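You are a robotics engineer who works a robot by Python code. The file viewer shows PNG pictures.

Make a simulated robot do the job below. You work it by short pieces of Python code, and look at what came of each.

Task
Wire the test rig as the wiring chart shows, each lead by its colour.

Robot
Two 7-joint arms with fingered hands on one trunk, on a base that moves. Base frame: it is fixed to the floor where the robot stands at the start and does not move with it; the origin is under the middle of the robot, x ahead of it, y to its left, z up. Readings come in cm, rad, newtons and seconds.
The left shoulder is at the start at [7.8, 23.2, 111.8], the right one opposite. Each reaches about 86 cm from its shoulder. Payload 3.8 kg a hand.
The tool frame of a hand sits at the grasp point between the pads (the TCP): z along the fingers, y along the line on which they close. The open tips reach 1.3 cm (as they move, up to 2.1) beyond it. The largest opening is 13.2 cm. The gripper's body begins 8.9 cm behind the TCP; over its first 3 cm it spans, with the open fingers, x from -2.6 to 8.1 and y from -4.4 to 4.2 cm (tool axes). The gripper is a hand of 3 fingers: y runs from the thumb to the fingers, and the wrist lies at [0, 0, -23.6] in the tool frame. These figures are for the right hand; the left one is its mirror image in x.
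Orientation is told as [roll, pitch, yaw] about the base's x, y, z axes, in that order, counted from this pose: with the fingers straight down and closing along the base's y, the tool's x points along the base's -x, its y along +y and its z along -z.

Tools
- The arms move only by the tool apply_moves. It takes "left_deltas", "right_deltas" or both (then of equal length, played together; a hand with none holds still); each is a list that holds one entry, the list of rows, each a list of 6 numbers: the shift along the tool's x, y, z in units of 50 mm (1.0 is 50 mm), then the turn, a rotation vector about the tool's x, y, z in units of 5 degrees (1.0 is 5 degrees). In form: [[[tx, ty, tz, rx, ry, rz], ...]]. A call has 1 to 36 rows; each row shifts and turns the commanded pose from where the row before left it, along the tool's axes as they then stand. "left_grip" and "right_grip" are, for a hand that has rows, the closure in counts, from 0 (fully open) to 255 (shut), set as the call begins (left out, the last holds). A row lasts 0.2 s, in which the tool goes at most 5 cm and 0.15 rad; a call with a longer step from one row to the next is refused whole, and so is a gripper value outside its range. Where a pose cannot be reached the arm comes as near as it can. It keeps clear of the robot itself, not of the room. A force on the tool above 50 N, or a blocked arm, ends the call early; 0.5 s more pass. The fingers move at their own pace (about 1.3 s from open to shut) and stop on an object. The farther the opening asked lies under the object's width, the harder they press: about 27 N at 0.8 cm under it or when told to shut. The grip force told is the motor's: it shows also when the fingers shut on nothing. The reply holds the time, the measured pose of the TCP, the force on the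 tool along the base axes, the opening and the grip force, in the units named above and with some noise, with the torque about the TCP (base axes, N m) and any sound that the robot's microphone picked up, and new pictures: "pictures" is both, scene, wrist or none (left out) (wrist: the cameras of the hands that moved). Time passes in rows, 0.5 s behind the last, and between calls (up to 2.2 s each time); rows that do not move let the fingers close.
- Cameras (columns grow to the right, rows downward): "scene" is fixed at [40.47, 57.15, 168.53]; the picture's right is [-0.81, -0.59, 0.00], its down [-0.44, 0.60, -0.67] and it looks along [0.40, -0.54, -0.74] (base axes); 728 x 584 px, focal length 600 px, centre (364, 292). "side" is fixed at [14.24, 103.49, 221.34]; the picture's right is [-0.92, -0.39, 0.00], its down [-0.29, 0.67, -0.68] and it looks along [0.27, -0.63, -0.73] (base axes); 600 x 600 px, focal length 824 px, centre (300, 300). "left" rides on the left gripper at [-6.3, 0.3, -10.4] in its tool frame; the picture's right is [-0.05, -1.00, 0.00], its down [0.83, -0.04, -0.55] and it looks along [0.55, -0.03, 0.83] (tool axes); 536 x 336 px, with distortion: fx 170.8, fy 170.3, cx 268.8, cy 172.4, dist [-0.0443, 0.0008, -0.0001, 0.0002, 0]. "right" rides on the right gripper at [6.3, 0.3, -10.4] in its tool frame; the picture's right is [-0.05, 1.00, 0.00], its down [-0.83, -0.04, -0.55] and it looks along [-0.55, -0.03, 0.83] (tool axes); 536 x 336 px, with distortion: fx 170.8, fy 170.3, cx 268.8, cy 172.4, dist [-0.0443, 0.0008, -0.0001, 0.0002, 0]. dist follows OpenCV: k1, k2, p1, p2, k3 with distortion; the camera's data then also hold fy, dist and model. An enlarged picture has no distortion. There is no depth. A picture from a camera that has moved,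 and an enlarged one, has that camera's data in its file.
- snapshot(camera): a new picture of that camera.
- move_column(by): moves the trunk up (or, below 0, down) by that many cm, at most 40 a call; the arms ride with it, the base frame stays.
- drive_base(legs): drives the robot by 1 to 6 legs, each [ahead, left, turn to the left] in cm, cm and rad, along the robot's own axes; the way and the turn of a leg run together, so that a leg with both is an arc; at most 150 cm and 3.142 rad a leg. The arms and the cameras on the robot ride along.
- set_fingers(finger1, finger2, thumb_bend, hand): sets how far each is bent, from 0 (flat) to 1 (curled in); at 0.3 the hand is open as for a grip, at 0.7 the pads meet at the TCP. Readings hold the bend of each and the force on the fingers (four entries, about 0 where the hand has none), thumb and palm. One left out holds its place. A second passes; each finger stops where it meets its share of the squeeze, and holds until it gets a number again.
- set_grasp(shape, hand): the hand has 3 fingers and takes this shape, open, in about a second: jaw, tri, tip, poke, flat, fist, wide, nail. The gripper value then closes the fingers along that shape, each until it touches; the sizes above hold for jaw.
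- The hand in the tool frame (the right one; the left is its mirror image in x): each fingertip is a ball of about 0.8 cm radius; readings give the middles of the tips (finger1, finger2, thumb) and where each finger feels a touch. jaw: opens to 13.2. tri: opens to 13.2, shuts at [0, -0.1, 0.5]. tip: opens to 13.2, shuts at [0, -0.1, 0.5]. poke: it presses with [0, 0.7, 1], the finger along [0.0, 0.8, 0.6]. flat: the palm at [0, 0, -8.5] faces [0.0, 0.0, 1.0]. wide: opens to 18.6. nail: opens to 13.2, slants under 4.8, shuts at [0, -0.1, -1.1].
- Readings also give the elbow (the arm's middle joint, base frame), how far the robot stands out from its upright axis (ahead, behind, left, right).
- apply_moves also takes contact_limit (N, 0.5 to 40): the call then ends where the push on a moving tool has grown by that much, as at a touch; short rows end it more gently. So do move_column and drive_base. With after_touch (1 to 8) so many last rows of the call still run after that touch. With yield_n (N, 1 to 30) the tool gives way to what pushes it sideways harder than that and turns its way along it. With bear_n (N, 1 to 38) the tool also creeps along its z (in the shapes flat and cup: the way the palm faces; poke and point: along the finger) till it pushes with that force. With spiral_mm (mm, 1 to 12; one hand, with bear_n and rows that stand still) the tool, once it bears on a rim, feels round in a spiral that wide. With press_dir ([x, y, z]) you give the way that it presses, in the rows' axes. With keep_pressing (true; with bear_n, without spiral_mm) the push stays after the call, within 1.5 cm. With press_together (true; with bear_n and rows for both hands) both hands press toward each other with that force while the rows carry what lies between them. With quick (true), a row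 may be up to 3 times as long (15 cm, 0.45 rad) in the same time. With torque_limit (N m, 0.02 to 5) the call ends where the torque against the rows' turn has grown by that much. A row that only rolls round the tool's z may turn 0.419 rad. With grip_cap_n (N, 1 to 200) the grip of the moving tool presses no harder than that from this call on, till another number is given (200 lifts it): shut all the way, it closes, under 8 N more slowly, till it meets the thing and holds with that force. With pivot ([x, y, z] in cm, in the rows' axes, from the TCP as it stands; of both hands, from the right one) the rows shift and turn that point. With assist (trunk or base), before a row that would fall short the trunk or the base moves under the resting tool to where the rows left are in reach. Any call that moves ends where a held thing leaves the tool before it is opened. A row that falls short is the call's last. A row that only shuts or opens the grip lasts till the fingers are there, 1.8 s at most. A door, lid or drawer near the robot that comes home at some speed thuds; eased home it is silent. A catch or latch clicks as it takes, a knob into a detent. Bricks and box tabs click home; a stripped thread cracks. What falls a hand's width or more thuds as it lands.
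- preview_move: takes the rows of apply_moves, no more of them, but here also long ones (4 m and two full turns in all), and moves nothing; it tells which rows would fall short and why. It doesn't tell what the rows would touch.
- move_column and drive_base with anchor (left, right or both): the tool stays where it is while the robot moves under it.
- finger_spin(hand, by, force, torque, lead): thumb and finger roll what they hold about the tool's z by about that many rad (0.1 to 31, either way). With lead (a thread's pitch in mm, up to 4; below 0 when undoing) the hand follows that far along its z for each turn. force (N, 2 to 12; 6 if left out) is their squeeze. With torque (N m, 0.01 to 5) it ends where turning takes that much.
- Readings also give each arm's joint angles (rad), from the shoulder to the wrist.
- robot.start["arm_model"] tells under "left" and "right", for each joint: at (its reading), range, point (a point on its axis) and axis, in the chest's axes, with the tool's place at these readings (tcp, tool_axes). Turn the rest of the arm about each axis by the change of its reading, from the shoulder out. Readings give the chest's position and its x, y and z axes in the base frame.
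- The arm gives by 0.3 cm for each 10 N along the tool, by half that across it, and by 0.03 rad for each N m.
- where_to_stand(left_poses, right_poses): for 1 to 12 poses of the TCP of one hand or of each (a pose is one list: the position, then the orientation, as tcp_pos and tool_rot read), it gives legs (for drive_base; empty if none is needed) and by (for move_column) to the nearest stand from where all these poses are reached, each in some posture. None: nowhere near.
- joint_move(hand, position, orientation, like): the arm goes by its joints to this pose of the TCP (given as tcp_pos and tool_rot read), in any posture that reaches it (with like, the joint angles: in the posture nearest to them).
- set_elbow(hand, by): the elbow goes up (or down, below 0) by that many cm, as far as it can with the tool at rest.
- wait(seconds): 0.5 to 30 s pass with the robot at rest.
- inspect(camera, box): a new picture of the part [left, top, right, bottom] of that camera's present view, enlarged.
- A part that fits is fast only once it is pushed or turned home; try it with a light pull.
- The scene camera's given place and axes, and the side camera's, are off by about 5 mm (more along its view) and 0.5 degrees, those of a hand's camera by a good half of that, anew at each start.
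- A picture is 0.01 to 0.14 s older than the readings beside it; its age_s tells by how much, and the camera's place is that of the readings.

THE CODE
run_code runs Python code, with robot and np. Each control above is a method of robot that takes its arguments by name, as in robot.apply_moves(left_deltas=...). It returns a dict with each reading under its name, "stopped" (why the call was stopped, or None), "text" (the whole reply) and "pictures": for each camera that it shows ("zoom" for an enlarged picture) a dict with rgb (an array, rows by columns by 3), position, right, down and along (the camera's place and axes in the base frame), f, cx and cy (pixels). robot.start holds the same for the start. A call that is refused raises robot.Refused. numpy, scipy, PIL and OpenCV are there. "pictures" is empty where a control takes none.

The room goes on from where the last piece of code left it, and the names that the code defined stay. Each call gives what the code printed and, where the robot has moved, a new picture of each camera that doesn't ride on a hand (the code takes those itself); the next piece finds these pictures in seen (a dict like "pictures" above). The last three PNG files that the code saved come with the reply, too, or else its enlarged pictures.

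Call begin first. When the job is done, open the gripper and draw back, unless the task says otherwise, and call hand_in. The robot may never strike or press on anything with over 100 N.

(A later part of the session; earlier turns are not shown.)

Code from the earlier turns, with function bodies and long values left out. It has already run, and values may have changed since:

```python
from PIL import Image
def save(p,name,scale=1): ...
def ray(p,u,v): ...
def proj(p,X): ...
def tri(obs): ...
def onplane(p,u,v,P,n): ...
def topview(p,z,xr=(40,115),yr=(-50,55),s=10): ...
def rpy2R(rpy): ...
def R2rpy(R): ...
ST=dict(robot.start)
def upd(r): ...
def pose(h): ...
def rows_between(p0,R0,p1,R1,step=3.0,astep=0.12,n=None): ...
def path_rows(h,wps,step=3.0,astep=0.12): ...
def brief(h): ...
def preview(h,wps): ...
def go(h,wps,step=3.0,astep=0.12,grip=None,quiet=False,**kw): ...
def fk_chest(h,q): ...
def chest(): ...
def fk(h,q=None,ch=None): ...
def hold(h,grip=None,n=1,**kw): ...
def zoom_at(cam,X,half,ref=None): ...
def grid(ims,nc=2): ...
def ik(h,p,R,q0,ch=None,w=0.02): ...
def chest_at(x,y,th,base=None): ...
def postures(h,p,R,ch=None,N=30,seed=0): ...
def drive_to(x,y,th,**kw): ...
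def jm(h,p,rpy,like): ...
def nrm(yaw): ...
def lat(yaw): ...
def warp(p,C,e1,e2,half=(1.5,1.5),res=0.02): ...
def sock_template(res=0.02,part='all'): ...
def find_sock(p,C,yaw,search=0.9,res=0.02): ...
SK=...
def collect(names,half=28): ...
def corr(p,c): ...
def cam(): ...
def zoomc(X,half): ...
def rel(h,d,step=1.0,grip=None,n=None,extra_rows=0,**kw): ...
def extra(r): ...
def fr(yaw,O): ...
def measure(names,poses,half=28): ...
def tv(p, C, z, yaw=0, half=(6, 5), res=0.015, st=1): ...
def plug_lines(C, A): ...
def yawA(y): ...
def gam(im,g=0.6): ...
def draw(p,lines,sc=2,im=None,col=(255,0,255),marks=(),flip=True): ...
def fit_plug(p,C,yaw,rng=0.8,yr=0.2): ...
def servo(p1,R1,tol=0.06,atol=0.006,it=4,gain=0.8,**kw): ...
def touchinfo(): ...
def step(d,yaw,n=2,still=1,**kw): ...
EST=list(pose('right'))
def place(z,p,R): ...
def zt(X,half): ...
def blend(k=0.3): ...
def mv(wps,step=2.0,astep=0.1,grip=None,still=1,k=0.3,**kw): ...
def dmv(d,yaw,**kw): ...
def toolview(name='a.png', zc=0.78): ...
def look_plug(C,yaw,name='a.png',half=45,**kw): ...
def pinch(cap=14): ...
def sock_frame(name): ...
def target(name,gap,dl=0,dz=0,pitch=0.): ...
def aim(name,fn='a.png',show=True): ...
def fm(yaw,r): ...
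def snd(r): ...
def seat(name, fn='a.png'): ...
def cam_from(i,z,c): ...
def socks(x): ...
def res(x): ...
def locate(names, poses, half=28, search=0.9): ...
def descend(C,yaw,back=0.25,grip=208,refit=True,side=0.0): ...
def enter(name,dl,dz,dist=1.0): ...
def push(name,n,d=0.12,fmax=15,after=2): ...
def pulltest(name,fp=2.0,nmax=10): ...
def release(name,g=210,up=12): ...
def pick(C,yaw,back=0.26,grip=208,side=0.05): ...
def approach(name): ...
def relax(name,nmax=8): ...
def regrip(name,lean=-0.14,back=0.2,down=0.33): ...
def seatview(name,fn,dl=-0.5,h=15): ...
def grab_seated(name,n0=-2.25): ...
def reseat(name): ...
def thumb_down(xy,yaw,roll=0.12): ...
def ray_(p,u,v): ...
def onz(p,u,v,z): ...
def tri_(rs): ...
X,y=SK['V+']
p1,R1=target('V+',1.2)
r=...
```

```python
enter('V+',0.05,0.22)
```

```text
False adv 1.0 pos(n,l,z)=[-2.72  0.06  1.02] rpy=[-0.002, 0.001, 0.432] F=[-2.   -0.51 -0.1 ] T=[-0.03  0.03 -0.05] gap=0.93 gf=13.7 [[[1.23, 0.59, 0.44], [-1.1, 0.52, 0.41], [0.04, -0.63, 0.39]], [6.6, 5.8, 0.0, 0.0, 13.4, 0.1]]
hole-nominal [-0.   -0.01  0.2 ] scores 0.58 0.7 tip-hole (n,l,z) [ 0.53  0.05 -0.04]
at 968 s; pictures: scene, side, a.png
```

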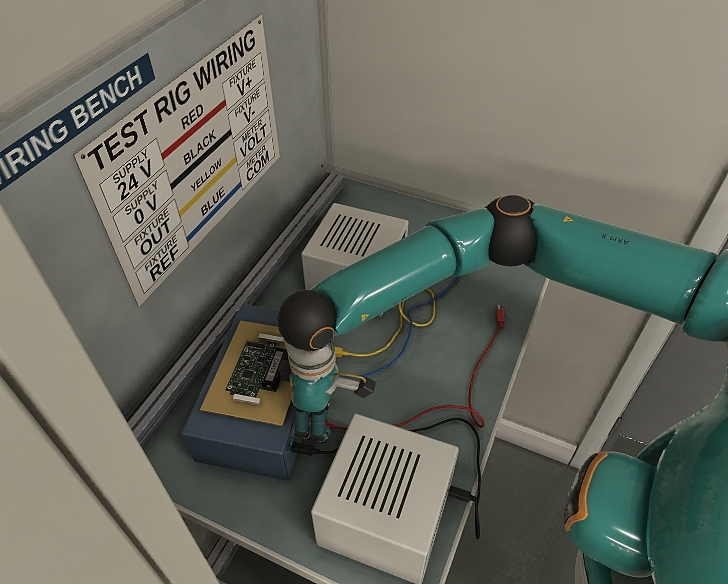

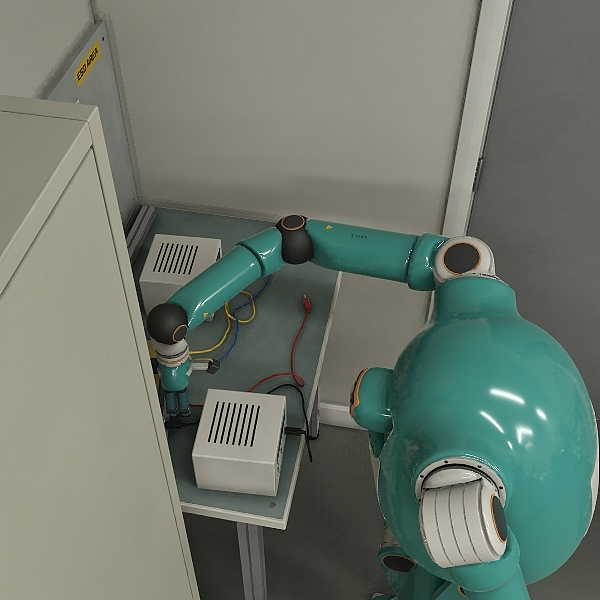

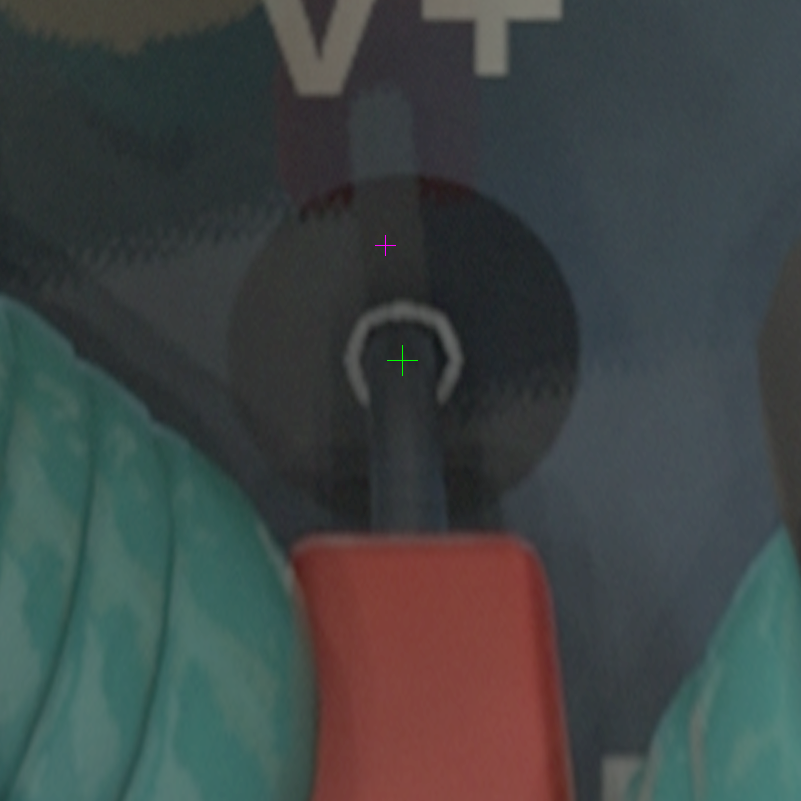

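```python
s=push('V+',9,fmax=8.5);relax('V+');regrip('V+',back=0.35)
```

```text
pos [-2.56  0.21  1.02] F [-3.3  -1.05 -0.13] [[1.16, 0.69, 0.48], [-1.06, 0.48, 0.46], [-0.06, -0.62, 0.39]] [6.1, 5.4] 12.6 []
pos [-2.55  0.18  1.06] F [-3.45 -0.71  0.36] [[1.21, 0.6, 0.49], [-1.16, 0.59, 0.58], [-0.01, -0.54, 0.39]] [6.1, 6.0] 12.6 []
pos [-2.49  0.15  0.93] F [-2.63 -0.32 -0.19] [[1.2, 0.59, 0.54], [-1.12, 0.66, 0.53], [0.05, -0.56, 0.39]] [6.2, 6.4] 12.7 []
pos [-2.33  0.15  0.87] F [-3.2  -0.51 -0.29] [[1.26, 0.55, 0.5], [-1.11, 0.46, 0.5], [0.02, -0.52, 0.33]] [6.3, 6.1] 13.2 []
pos [-2.22  0.24  0.86] F [-5.31 -0.9   0.81] [[1.23, 0.55, 0.52], [-1.04, 0.55, 0.53], [-0.09, -0.68, 0.43]] [6.1, 6.5] 13.3 []
pos [-2.09  0.18  0.99] F [-5.64 -0.63 -0.13] [[1.21, 0.62, 0.41], [-1.0, 0.48, 0.5], [-0.12, -0.6, 0.36]] [6.2, 6.5] 13.1 []
pos [-2.03  0.19  0.97] F [-7.55 -0.24  0.38] [[1.21, 0.62, 0.54], [-1.11, 0.56, 0.6], [-0.09, -0.58, 0.35]] [6.2, 6.4] 13.4 []
pos [-2.05  0.26  1.  ] F [-9.53 -0.56  0.35] [[1.22, 0.58, 0.45], [-1.13, 0.46, 0.53], [0.03, -0.64, 0.42]] [6.1, 6.3] 13.3 []
[(-2.09, -5.8), (-2.13, -0.8), (-2.16, 1.8)] [ 1.84  0.2  -0.41]
open 2.07 [0.0, 0.0, 0.1, 0.0, 0.1, 0.0]
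[0.2, -0.3, -0.8] [0.1, 0.1, 0.0, 0.1, 0.0, 0.1]
[[[0.82, 0.67, 0.53], [-1.09, 0.55, 0.51], [-0.05, -0.62, 0.38]], [6.2, 6.6, 0.1, 0.0, 13.2, 0.0], [[1.22, 1.07, 0.47], [-1.17, 1.14, 0.58], [0.04, -1.24, 0.46]]] [-0.14  0.04 -0.05]
at 989 s; pictures: scene, side, a.png
```

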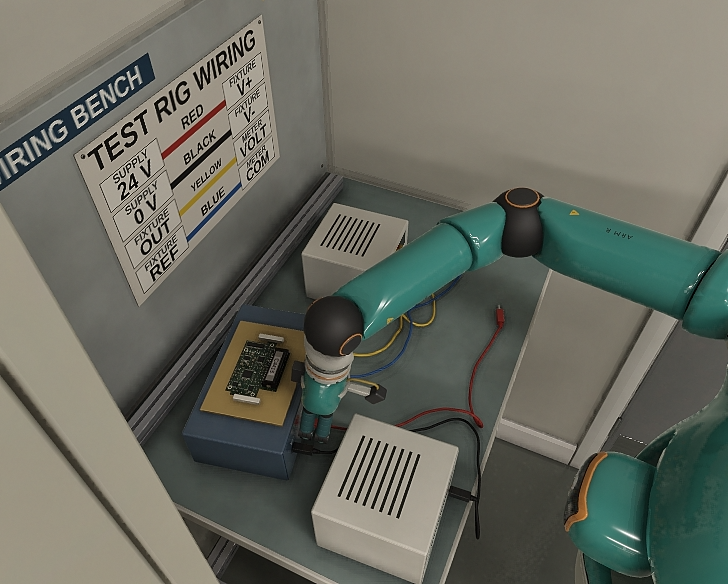

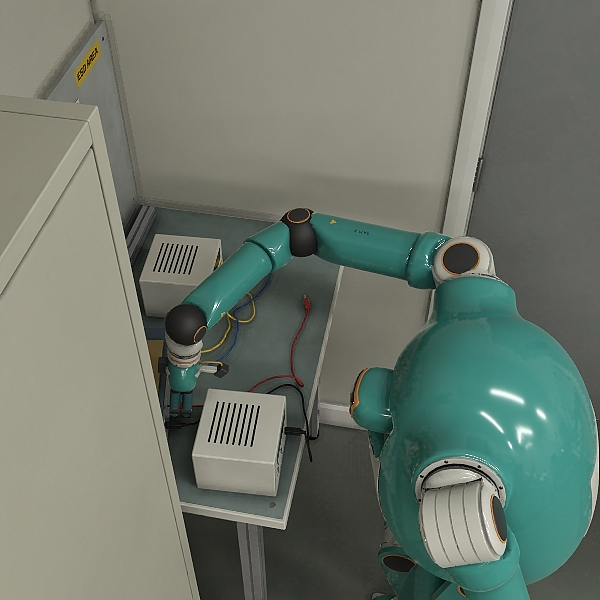

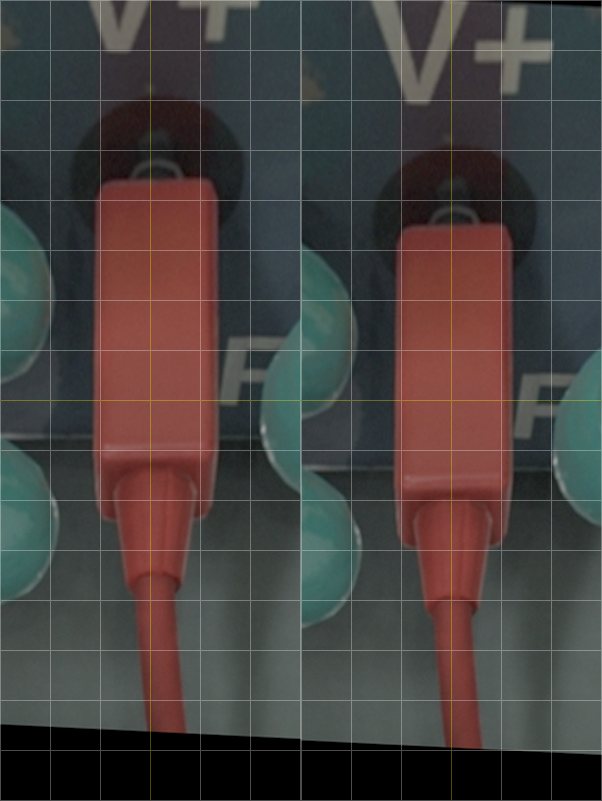

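```python
s=push('V+',16,fmax=14.5,after=6);print(s);relax('V+')
toolview('a.png',zc=0.5)
```

```text
pos [-2.57 -0.01  0.72] F [-3.22  0.49  0.27] [[0.83, 0.65, 0.54], [-1.14, 0.63, 0.43], [0.08, -0.56, 0.4]] [7.0, 6.9] 13.0 []
pos [-2.55  0.04  0.76] F [-4.79 -0.23 -0.01] [[0.81, 0.74, 0.55], [-1.08, 0.57, 0.5], [-0.03, -0.63, 0.41]] [7.2, 6.4] 13.5 []
pos [-2.5   0.22  0.68] F [-7.49 -0.8   0.51] [[0.91, 0.68, 0.38], [-1.08, 0.61, 0.53], [-0.01, -0.61, 0.43]] [7.4, 6.0] 13.9 []
pos [-2.48  0.16  0.68] F [-7.83  0.89 -0.27] [[0.85, 0.62, 0.48], [-1.1, 0.67, 0.54], [0.01, -0.53, 0.45]] [7.6, 7.8] 13.7 []
pos [-2.55  0.05  0.69] F [-10.05   0.82   0.  ] [[0.86, 0.65, 0.48], [-1.09, 0.6, 0.56], [-0.07, -0.63, 0.4]] [7.9, 7.5] 13.8 []
pos [-2.44  0.21  0.64] F [-11.64  -0.76   0.59] [[0.92, 0.58, 0.51], [-1.13, 0.6, 0.42], [-0.06, -0.57, 0.48]] [8.1, 7.3] 14.3 []
pos [-2.12  0.15  0.75] F [-9.51  0.53  0.27] [[0.93, 0.54, 0.54], [-1.14, 0.54, 0.35], [-0.02, -0.66, 0.39]] [7.6, 7.8] 13.6 ['heard: snap']
pos [-2.14  0.24  0.7 ] F [-9.49 -0.5   0.09] [[0.93, 0.64, 0.48], [-1.12, 0.64, 0.44], [-0.03, -0.66, 0.33]] [7.6, 7.0] 14.1 []
pos [-2.11  0.25  0.7 ] F [-10.65  -0.99   0.34] [[0.9, 0.64, 0.48], [-1.03, 0.51, 0.4], [0.04, -0.57, 0.37]] [7.8, 6.6] 14.6 []
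pos [-2.09  0.23  0.71] F [-13.6   -1.06   0.31] [[0.96, 0.59, 0.5], [-1.11, 0.5, 0.44], [0.0, -0.61, 0.45]] [8.1, 6.9] 14.5 []
pos [-2.03  0.25  0.66] F [-15.93  -0.64   0.5 ] [[1.05, 0.6, 0.53], [-1.04, 0.51, 0.37], [0.03, -0.57, 0.43]] [8.8, 6.6] 14.6 []
True
[(-2.08, -10.2), (-1.98, -6.1), (-2.0, -2.9), (-2.02, -1.0), (-2.12, -0.8), (-2.13, 1.6)] [ 1.57  1.71 -0.37]
at 1012 s; pictures: scene, side, a.png
```

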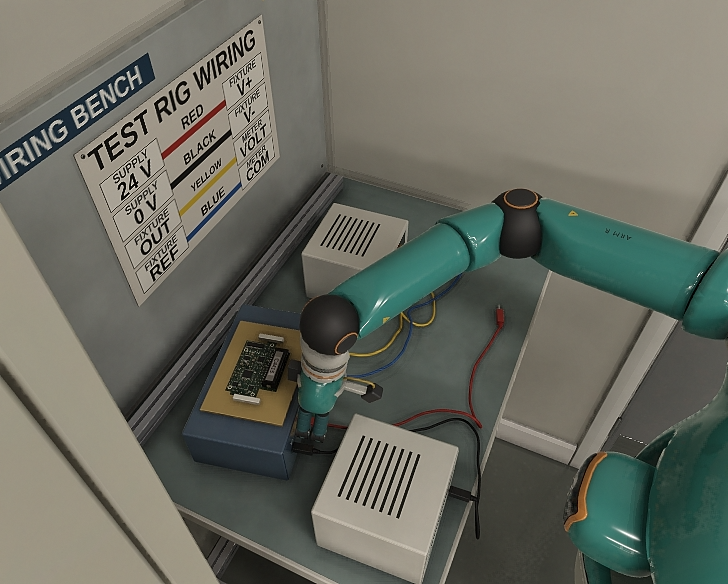

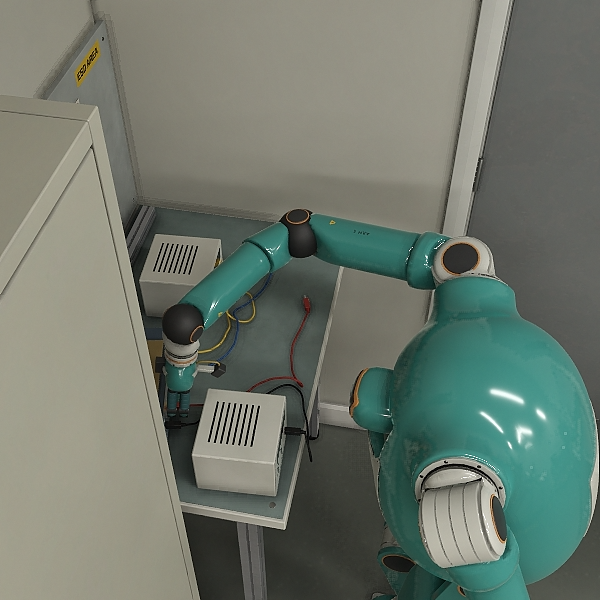

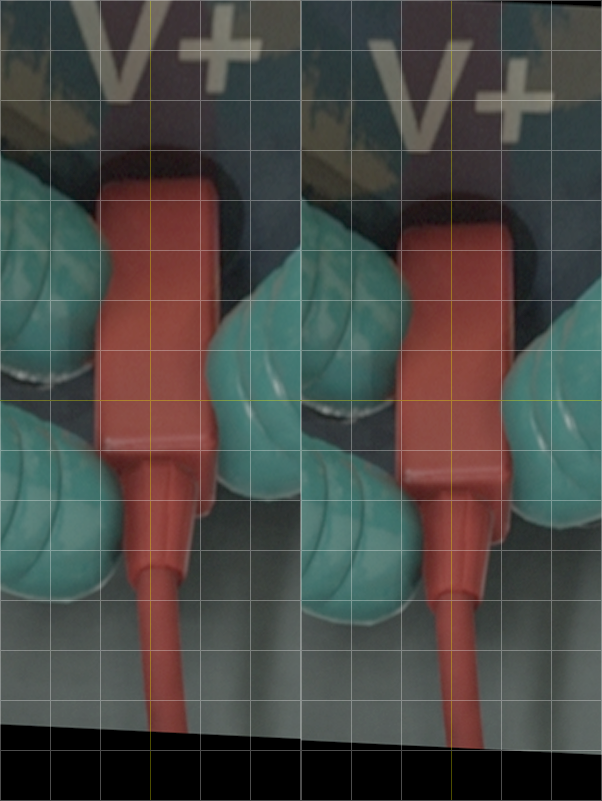

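```python
release('V+');print(brief('right'))
w1=seatview('V+','a.png',h=15)
save(zoom_at('scene',np.array([62,8,88.]),110),'b.png')
```

```text
2.35 [0.7, -0.3, 0.4] [0.1, 0.0, 0.0, 0.0, 0.0, 0.0]
None [-0.1, -0.1, 1.3]
right p=[ 72.86  24.74 101.85] rpy=[0.003, -0.136, 0.438] F=[0.0, 0.0, 0.2] T=[0.04, 0.0, -0.03] gap=2.35 gf=0.0 elbow=[60.57, -4.76, 121.11] q=[1.68, 0.72, -1.13, 1.5, -1.63, 1.62, 2.46]
at 1020 s; pictures: scene, side, a.png, b.png
```

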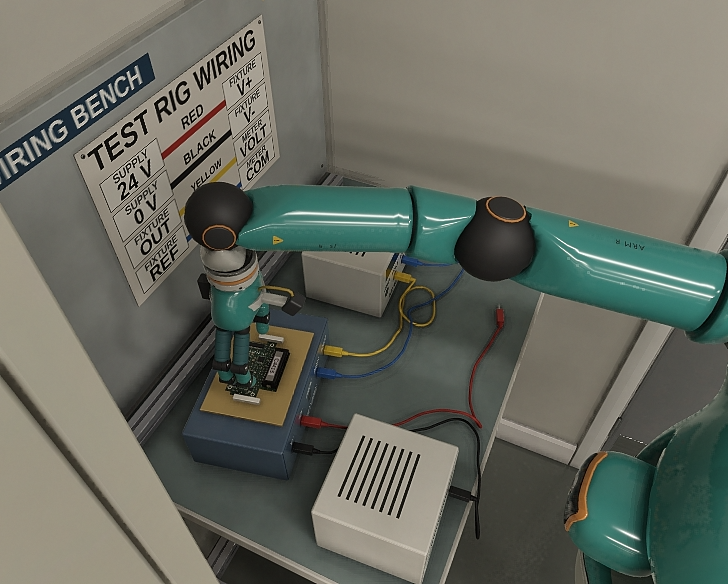

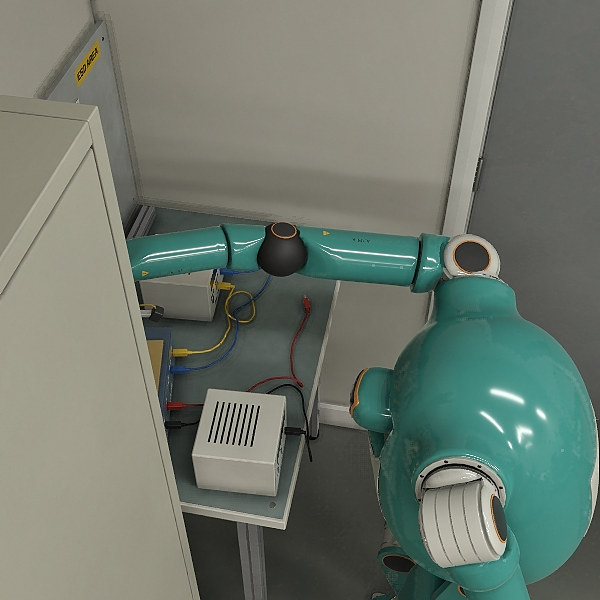

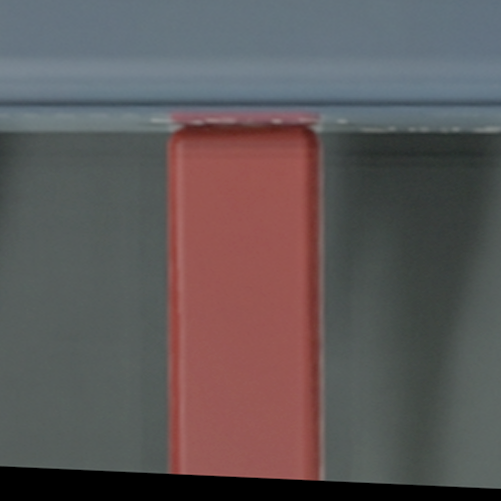

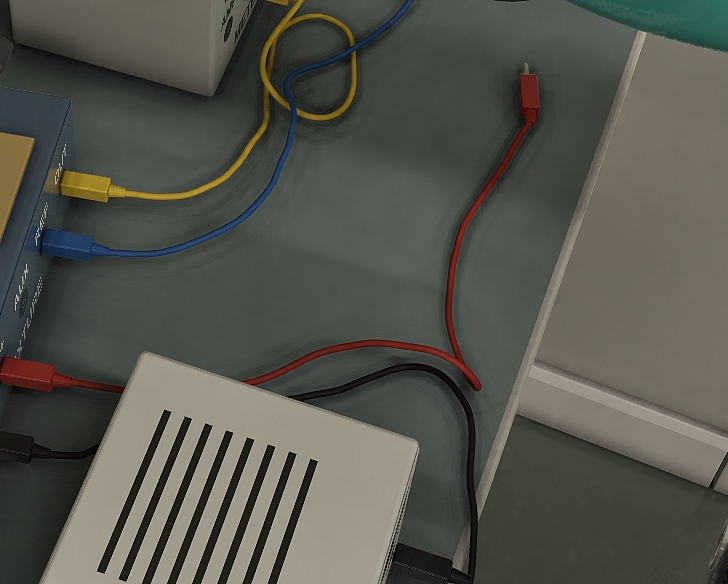

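```python
mv([([72,18,106],rpy2R([0,0,0.35]))],step=2,still=1)
drive_to(4,21,0.2);EST[0],EST[1]=pose('right');print(brief('right'))
w=seatview('0V','a.png',h=15);print(brief('right'))
Image.fromarray(robot.snapshot(camera='right')['pictures']['right']['rgb']).resize((1072,672),Image.LANCZOS).save('b.png')
```

```text
drive None [4.34, 20.91, 0.209] 
right p=[ 56.36  18.87 106.12] rpy=[-0.002, -0.003, 0.346] F=[0.8, 0.2, -0.4] T=[-0.07, -0.02, -0.01] gap=6.97 gf=0.0 elbow=[44.19, -7.56, 123.1] q=[1.71, 0.85, -1.09, 1.5, -1.47, 1.78, 2.46]
right p=[ 57.88  23.23 104.01] rpy=[-0.003, 0.003, 0.282] F=[-0.6, -0.4, -0.8] T=[0.01, 0.0, 0.04] gap=6.97 gf=0.0 elbow=[44.7, -2.95, 122.31] q=[1.73, 0.7, -1.13, 1.33, -1.52, 1.75, 2.49]
at 1025 s; pictures: scene, side, a.png, b.png
```

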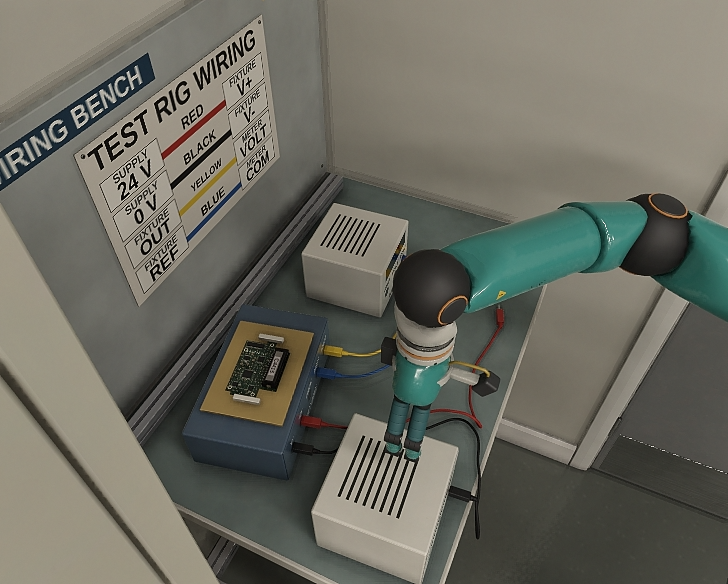

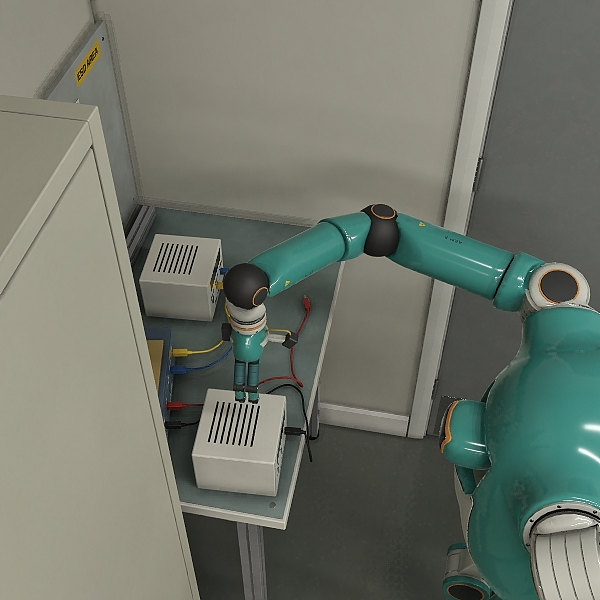

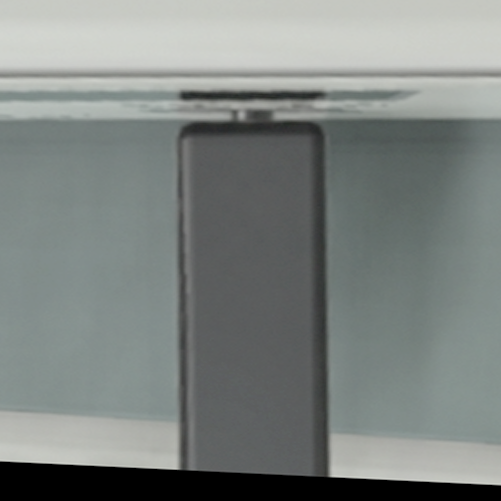

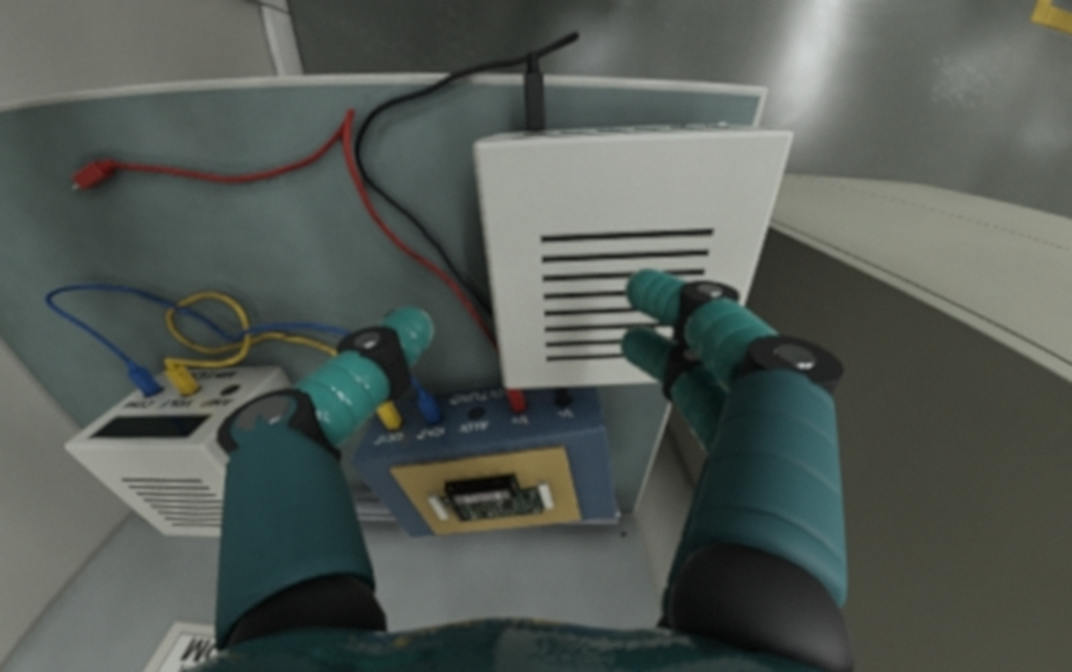

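```python
grab_seated('0V');print(brief('right'))
```

```text
None
None [0.0, 0.1, 0.0, 0.0, 0.0, 0.0]
right p=[49.98 21.7  89.65] rpy=[0.003, -0.14, 0.282] F=[0.8, 0.7, 0.0] T=[0.01, -0.01, -0.01] gap=2.18 gf=0.0 elbow=[43.62, -8.93, 114.25] q=[1.44, 0.81, -1.23, 1.88, -1.84, 1.5, 2.86]
at 1035 s; pictures: scene, side, b.png
```

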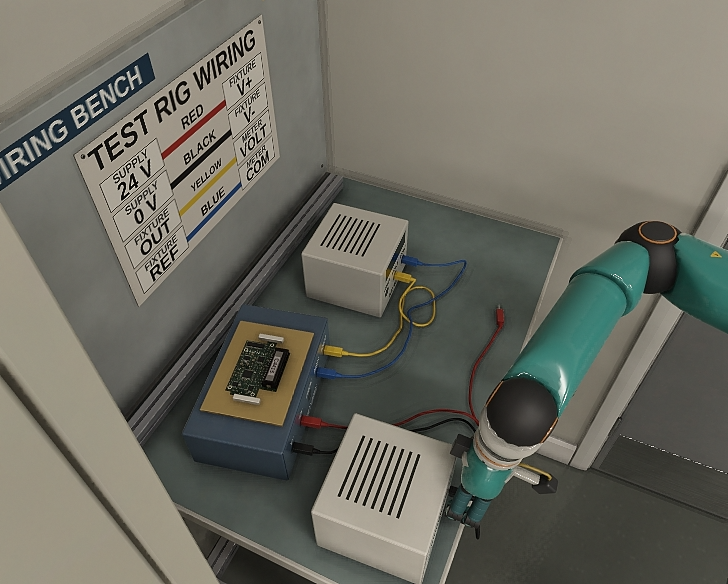

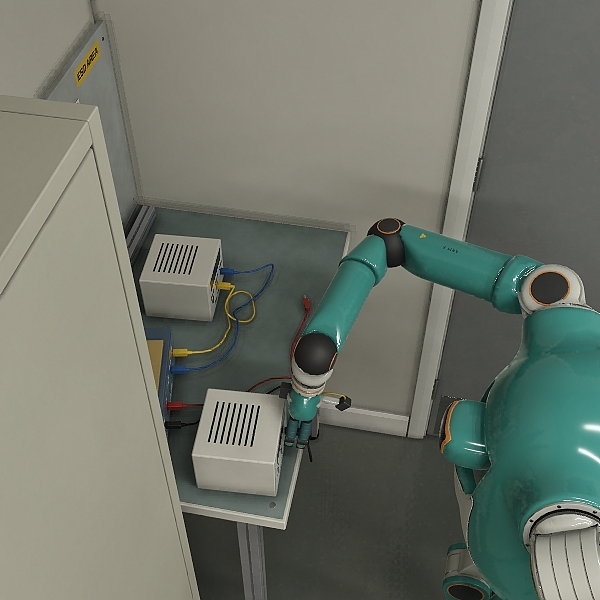

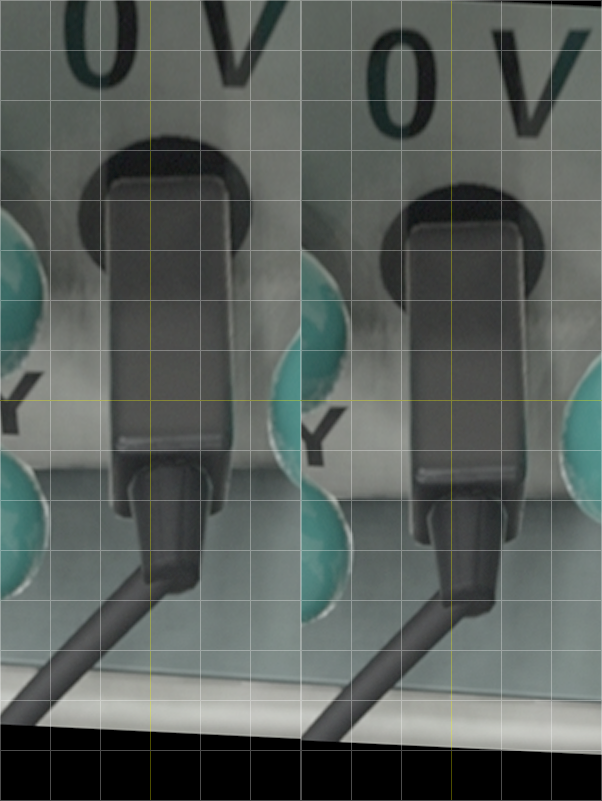

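```python
y=SK['0V'][1]
dmv([0,-0.08,0],y,k=0,still=1)
r=hold('right',255,n=6,grip_cap_n=14);print(touchinfo(),fm(y,r))
push('0V',12,fmax=14.5,after=6);relax('0V')
toolview('b.png',zc=0.5)
```

```text
[[[1.03, 0.59, 0.58], [-1.2, 0.55, 0.44], [-0.02, -0.56, 0.37]], [6.8, 6.8, 0.0, 0.0, 13.4, 0.0], [[1.24, 1.09, 0.48], [-1.25, 1.19, 0.54], [0.01, -1.2, 0.4]]] [-0.41  0.09  0.12]
pos [-2.09  0.04  0.57] F [-2.76  0.94 -0.33] [[1.02, 0.62, 0.51], [-1.2, 0.63, 0.47], [0.01, -0.58, 0.38]] [7.5, 7.1] 13.4 []
pos [-2.08  0.05  0.56] F [-4.98  0.79  0.24] [[0.95, 0.6, 0.48], [-1.15, 0.54, 0.45], [0.0, -0.6, 0.49]] [7.8, 7.0] 13.9 []
pos [-2.13  0.14  0.51] F [-6.86 -0.19  0.36] [[1.02, 0.65, 0.54], [-1.21, 0.58, 0.51], [-0.06, -0.62, 0.49]] [7.8, 6.6] 14.2 []
pos [-2.    0.17  0.6 ] F [-9.18 -0.31 -0.16] [[1.07, 0.65, 0.51], [-1.24, 0.63, 0.52], [0.01, -0.56, 0.5]] [8.1, 6.7] 14.3 []
pos [-2.    0.17  0.6 ] F [-9.25 -0.27 -0.29] [[0.99, 0.6, 0.48], [-1.22, 0.62, 0.53], [0.01, -0.66, 0.4]] [8.1, 6.7] 14.2 []
pos [-1.96  0.18  0.57] F [-11.99  -0.74  -0.17] [[1.14, 0.68, 0.49], [-1.19, 0.66, 0.51], [-0.03, -0.59, 0.37]] [8.0, 6.6] 14.8 []
pos [-1.96  0.15  0.58] F [-13.76  -1.39   1.31] [[1.03, 0.56, 0.5], [-1.19, 0.68, 0.47], [0.01, -0.57, 0.4]] [8.0, 6.5] 15.7 []
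pos [-1.92  0.06  0.58] F [-14.71  -0.34   0.08] [[1.17, 0.68, 0.51], [-1.25, 0.67, 0.5], [-0.09, -0.52, 0.32]] [7.8, 7.9] 15.0 []
[(-1.95, -10.4), (-1.98, -6.2), (-2.07, -1.9), (-2.07, -2.0), (-2.1, 0.8)] [0.81 1.24 0.1 ]
at 1055 s; pictures: scene, side, b.png
```

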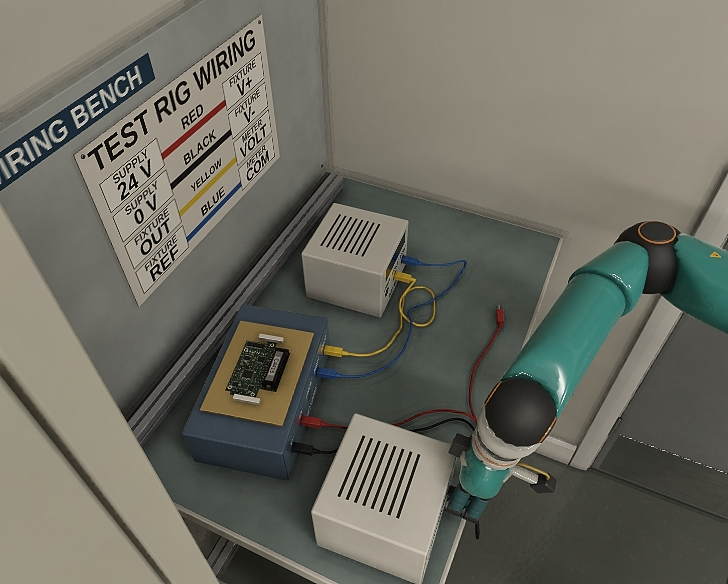

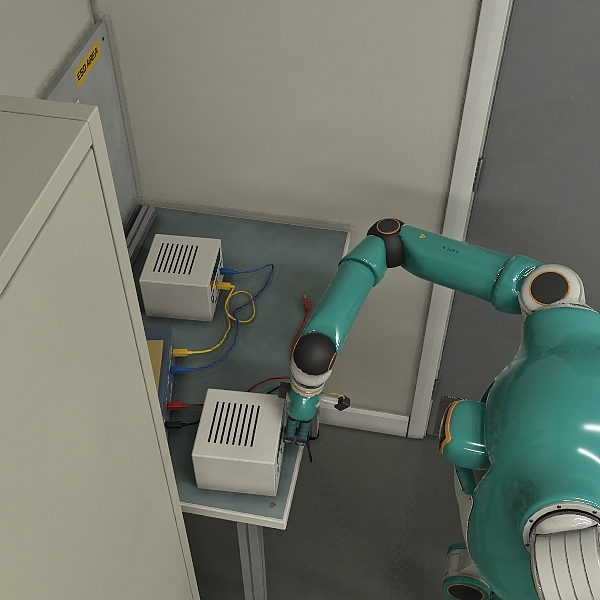

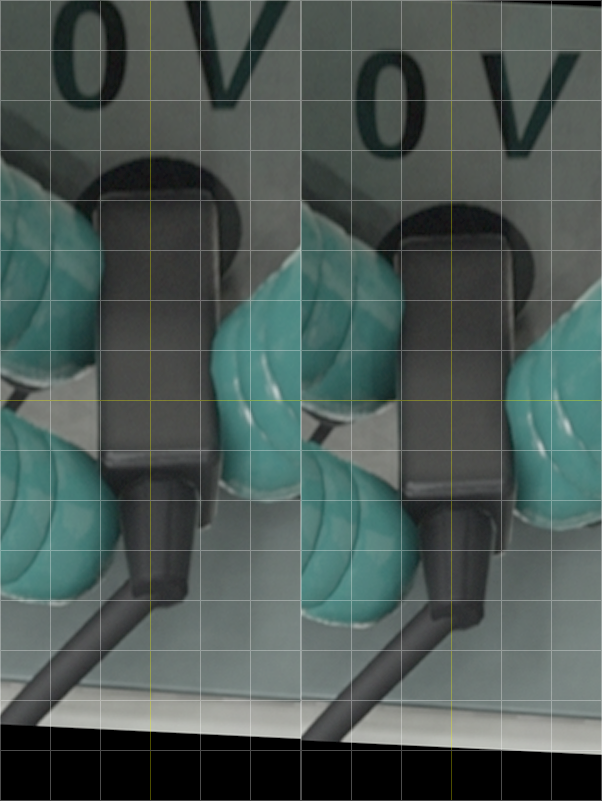

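```python
release('0V')
w=seatview('0V','b.png',h=15)
S=seen['scene'];tip=onz(S,499,304,85.65);rel=onz(S,501,328,85.65);print(tip,rel,np.arctan2(*(tip-rel)[[1,0]]))
Cb=onz(S,500,315,85.65);yb=-0.92
mv([([60,5,102],rpy2R([0,0,-0.3])),([Cb[0],Cb[1],96],rpy2R([0,0,yb]))],step=2,still=2,grip=200);print(brief('right'))
mv([([Cb[0],Cb[1],89.7],rpy2R([0,0,yb]))],step=1.5,still=2);print(brief('right'))
Cb,yb=look_plug(Cb,yb,rng=1.5,yr=0.3,half=55)
```

```text
2.24 [0.0, -0.4, -0.5] [0.1, 0.0, 0.0, 0.1, 0.0, 0.1]
None [0.4, 0.2, 0.1]
[ 63.5  -16.17  85.65] [ 60.56 -11.3   85.65] -1.0265886244213178
right p=[ 62.09 -13.86  95.76] rpy=[0.001, 0.001, -0.921] F=[-0.6, -0.4, -0.3] T=[0.0, 0.0, 0.0] gap=2.86 gf=0.1 elbow=[34.75, -25.27, 120.55] q=[1.31, 1.42, -1.11, 1.4, -1.48, 1.52, 2.98]
right p=[ 62.22 -13.73  89.78] rpy=[0.001, 0.001, -0.921] F=[1.0, -0.2, 0.9] T=[-0.02, 0.0, -0.02] gap=2.86 gf=0.1 elbow=[34.6, -25.1, 118.11] q=[1.22, 1.38, -1.13, 1.39, -1.52, 1.4, 2.99]
plug [ 62.27 -12.94  85.62] -1.019 score 23.7 in tool [0.65 0.64 4.1 ]
at 1070 s; pictures: scene, side, b.png, a.png
```

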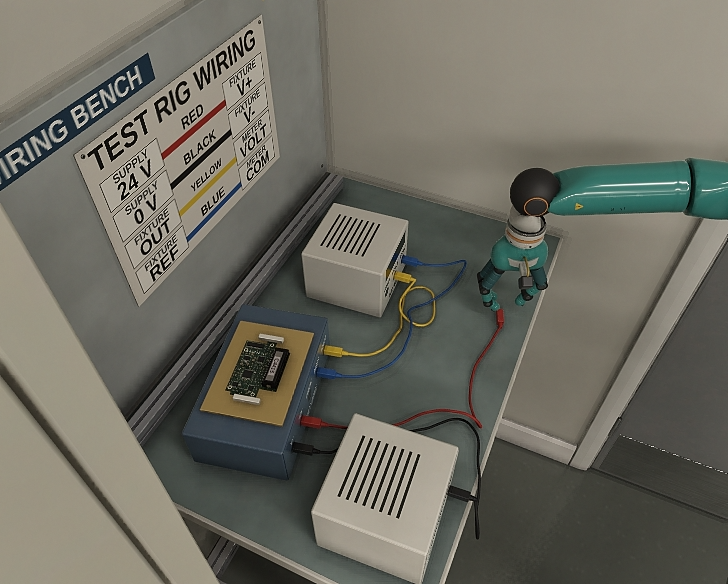

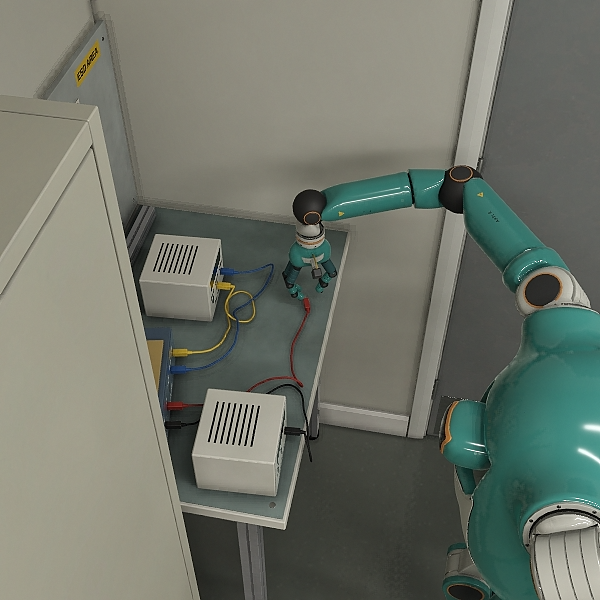

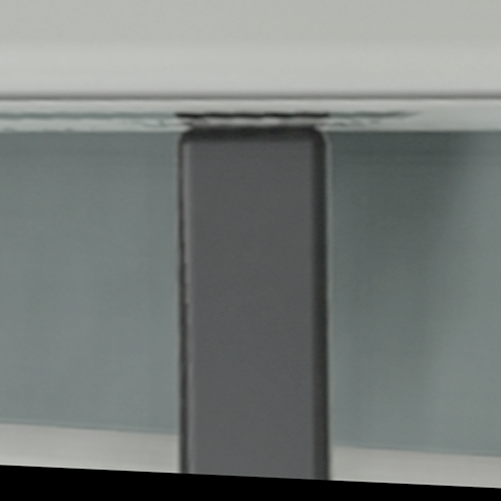

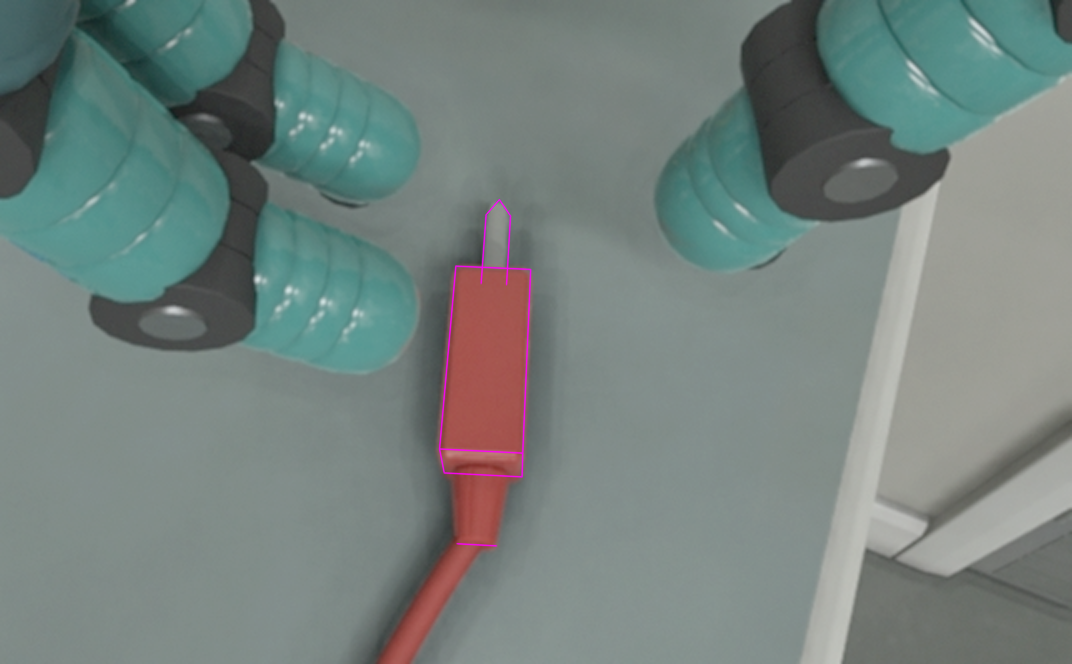

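```python
r=drive_to(0,20.3,0.209,anchor='right');EST[0],EST[1]=pose('right');print(brief('right'))
mv([([Cb[0],Cb[1],89.5],rpy2R([0,0,yb]))],step=1.0,still=3);print(brief('right'))
Cb,yb=look_plug(Cb,yb,rng=0.6,yr=0.1,half=45)
```

```text
drive None [-0.11, 19.99, 0.211] 
right p=[ 62.23 -13.86  89.6 ] rpy=[0.001, 0.001, -0.921] F=[-0.7, -0.1, -0.3] T=[0.0, 0.01, 0.02] gap=2.86 gf=0.0 elbow=[33.9, -22.16, 116.75] q=[1.29, 1.23, -1.14, 1.13, -1.54, 1.45, 2.88]
right p=[ 62.26 -12.84  89.52] rpy=[0.0, 0.002, -1.017] F=[-0.1, -0.4, 0.3] T=[-0.03, 0.01, 0.0] gap=2.86 gf=0.1 elbow=[34.32, -21.85, 116.69] q=[1.29, 1.22, -1.14, 1.14, -1.55, 1.45, 3.0]
plug [ 62.19 -12.82  85.62] -1.019 score 24.9 in tool [ 0.12 -0.01  3.89]
at 1073 s; pictures: scene, side, a.png
```

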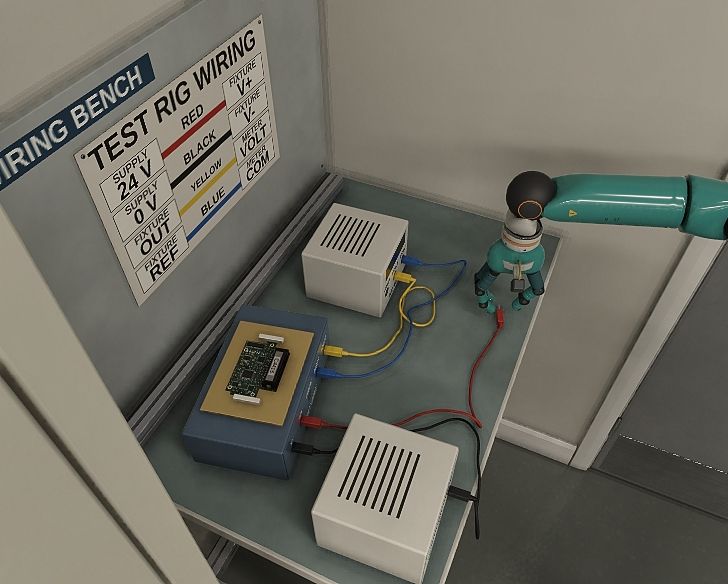

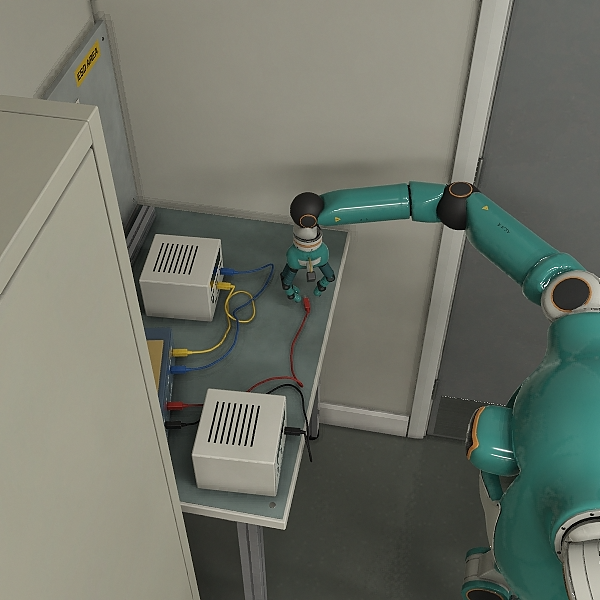

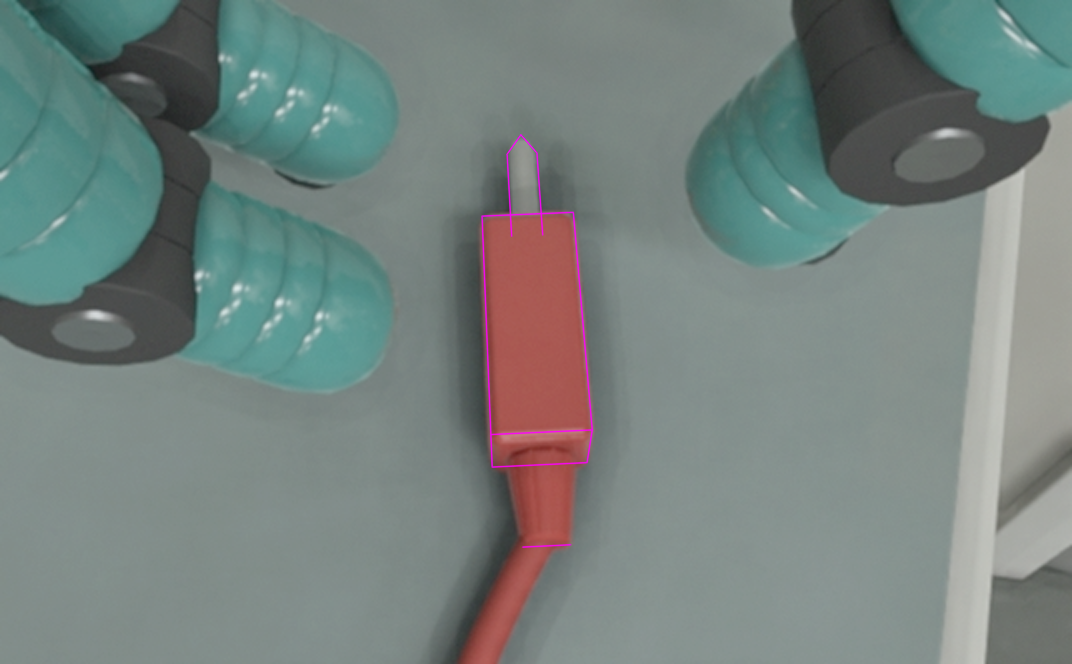

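```python
r=upd(robot.set_elbow(hand='right',by=-5));print(brief('right'))
EST[0],EST[1]=pose('right')
if ST['right_joint angles'][6]<2.97:
    Cb,yb=pick(Cb,yb)
print(brief('right'))
```

```text
right p=[ 62.23 -12.88  89.56] rpy=[0.0, 0.002, -1.017] F=[0.0, 0.5, 0.1] T=[-0.02, -0.04, -0.01] gap=2.86 gf=0.0 elbow=[33.58, -21.49, 111.71] q=[1.09, 1.11, -0.7, 1.14, -1.82, 1.64, 2.97]
right p=[ 62.23 -12.88  89.56] rpy=[0.0, 0.002, -1.017] F=[0.0, 0.5, 0.1] T=[-0.02, -0.04, -0.01] gap=2.86 gf=0.0 elbow=[33.58, -21.49, 111.71] q=[1.09, 1.11, -0.7, 1.14, -1.82, 1.64, 2.97]
at 1075 s; pictures: scene, side
```

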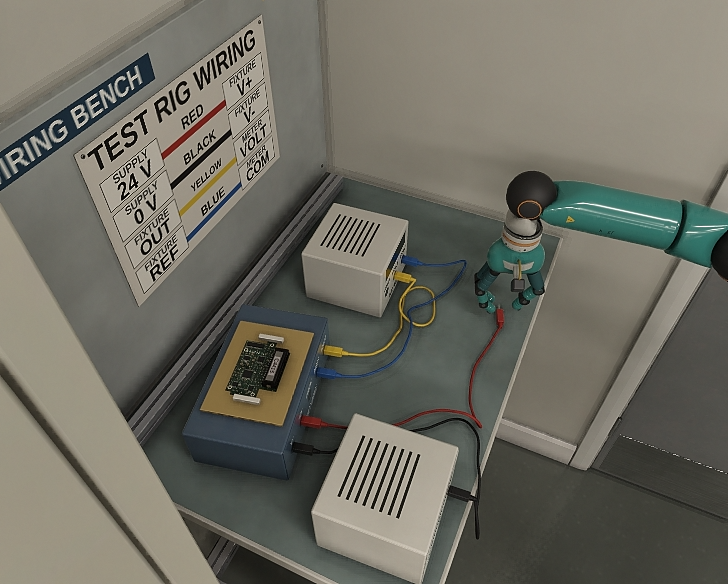

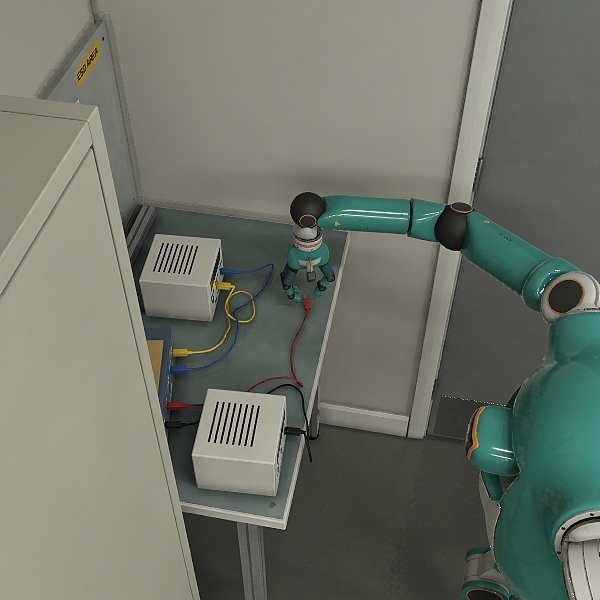

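```python
r=upd(robot.set_elbow(hand='right',by=4));
r=drive_to(-3,19.4,0.211,anchor='right');EST[0],EST[1]=pose('right');print(brief('right'))
mv([([Cb[0],Cb[1],89.5],rpy2R([0,0,yb]))],step=1.0,still=3);print(brief('right'))
Cb,yb=look_plug(Cb,yb,rng=0.6,yr=0.06,half=45)
if ST['right_joint angles'][6]<2.97:
    Cb,yb=pick(Cb,yb)
print(brief('right'))
```

```text
drive None [-2.89, 19.25, 0.208] 
right p=[ 62.33 -12.86  89.59] rpy=[0.0, 0.002, -1.017] F=[0.9, -0.7, -1.0] T=[-0.01, 0.02, -0.01] gap=2.86 gf=0.1 elbow=[32.95, -19.3, 115.18] q=[1.29, 1.09, -1.02, 0.94, -1.66, 1.52, 2.9]
right p=[ 62.09 -12.89  89.5 ] rpy=[0.0, 0.002, -1.017] F=[0.3, -0.1, 0.0] T=[0.03, 0.0, -0.02] gap=2.86 gf=0.0 elbow=[32.97, -19.58, 114.92] q=[1.29, 1.09, -1.02, 0.94, -1.66, 1.52, 2.91]
plug [ 62.22 -12.71  85.62] -1.016 score 24.6 in tool [0.07 0.11 3.88]
plug [ 62.3  -12.82  85.62] -1.025 score 24.9 in tool [-0.39  0.    2.14]
touch True [ 62.2  -12.57  86.54] [[1.01, 1.82, 1.53], None, None]
plug [ 62.25 -12.79  85.62] -1.025 score 25.0 in tool [-0.21 -0.07  0.92]
[[[1.06, 0.72, 0.66], [-1.12, 0.57, 0.5], [0.03, -0.53, 0.37]], [8.1, 6.3, 0.0, 0.0, 12.7, 0.0], [[1.16, 1.17, 0.45], [-1.18, 1.16, 0.47], [0.04, -1.17, 0.37]]] 0.88 z 86.5
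[[[1.25, 0.58, 0.49], [-1.04, 0.52, 0.51], [0.04, -0.58, 0.42]], [6.0, 6.4, 0.0, 0.0, 12.3, 0.0], [[1.16, 1.17, 0.45], [-1.18, 1.16, 0.47], [0.04, -1.17, 0.37]]]
right p=[ 62.24 -12.55  89.43] rpy=[-0.002, 0.003, -1.028] F=[0.5, -0.5, 0.4] T=[0.02, -0.04, 0.04] gap=0.87 gf=14.4 elbow=[33.27, -19.39, 114.94] q=[1.29, 1.08, -1.02, 0.94, -1.66, 1.52, 2.92]
at 1090 s; pictures: scene, side, a.png, b.png
```

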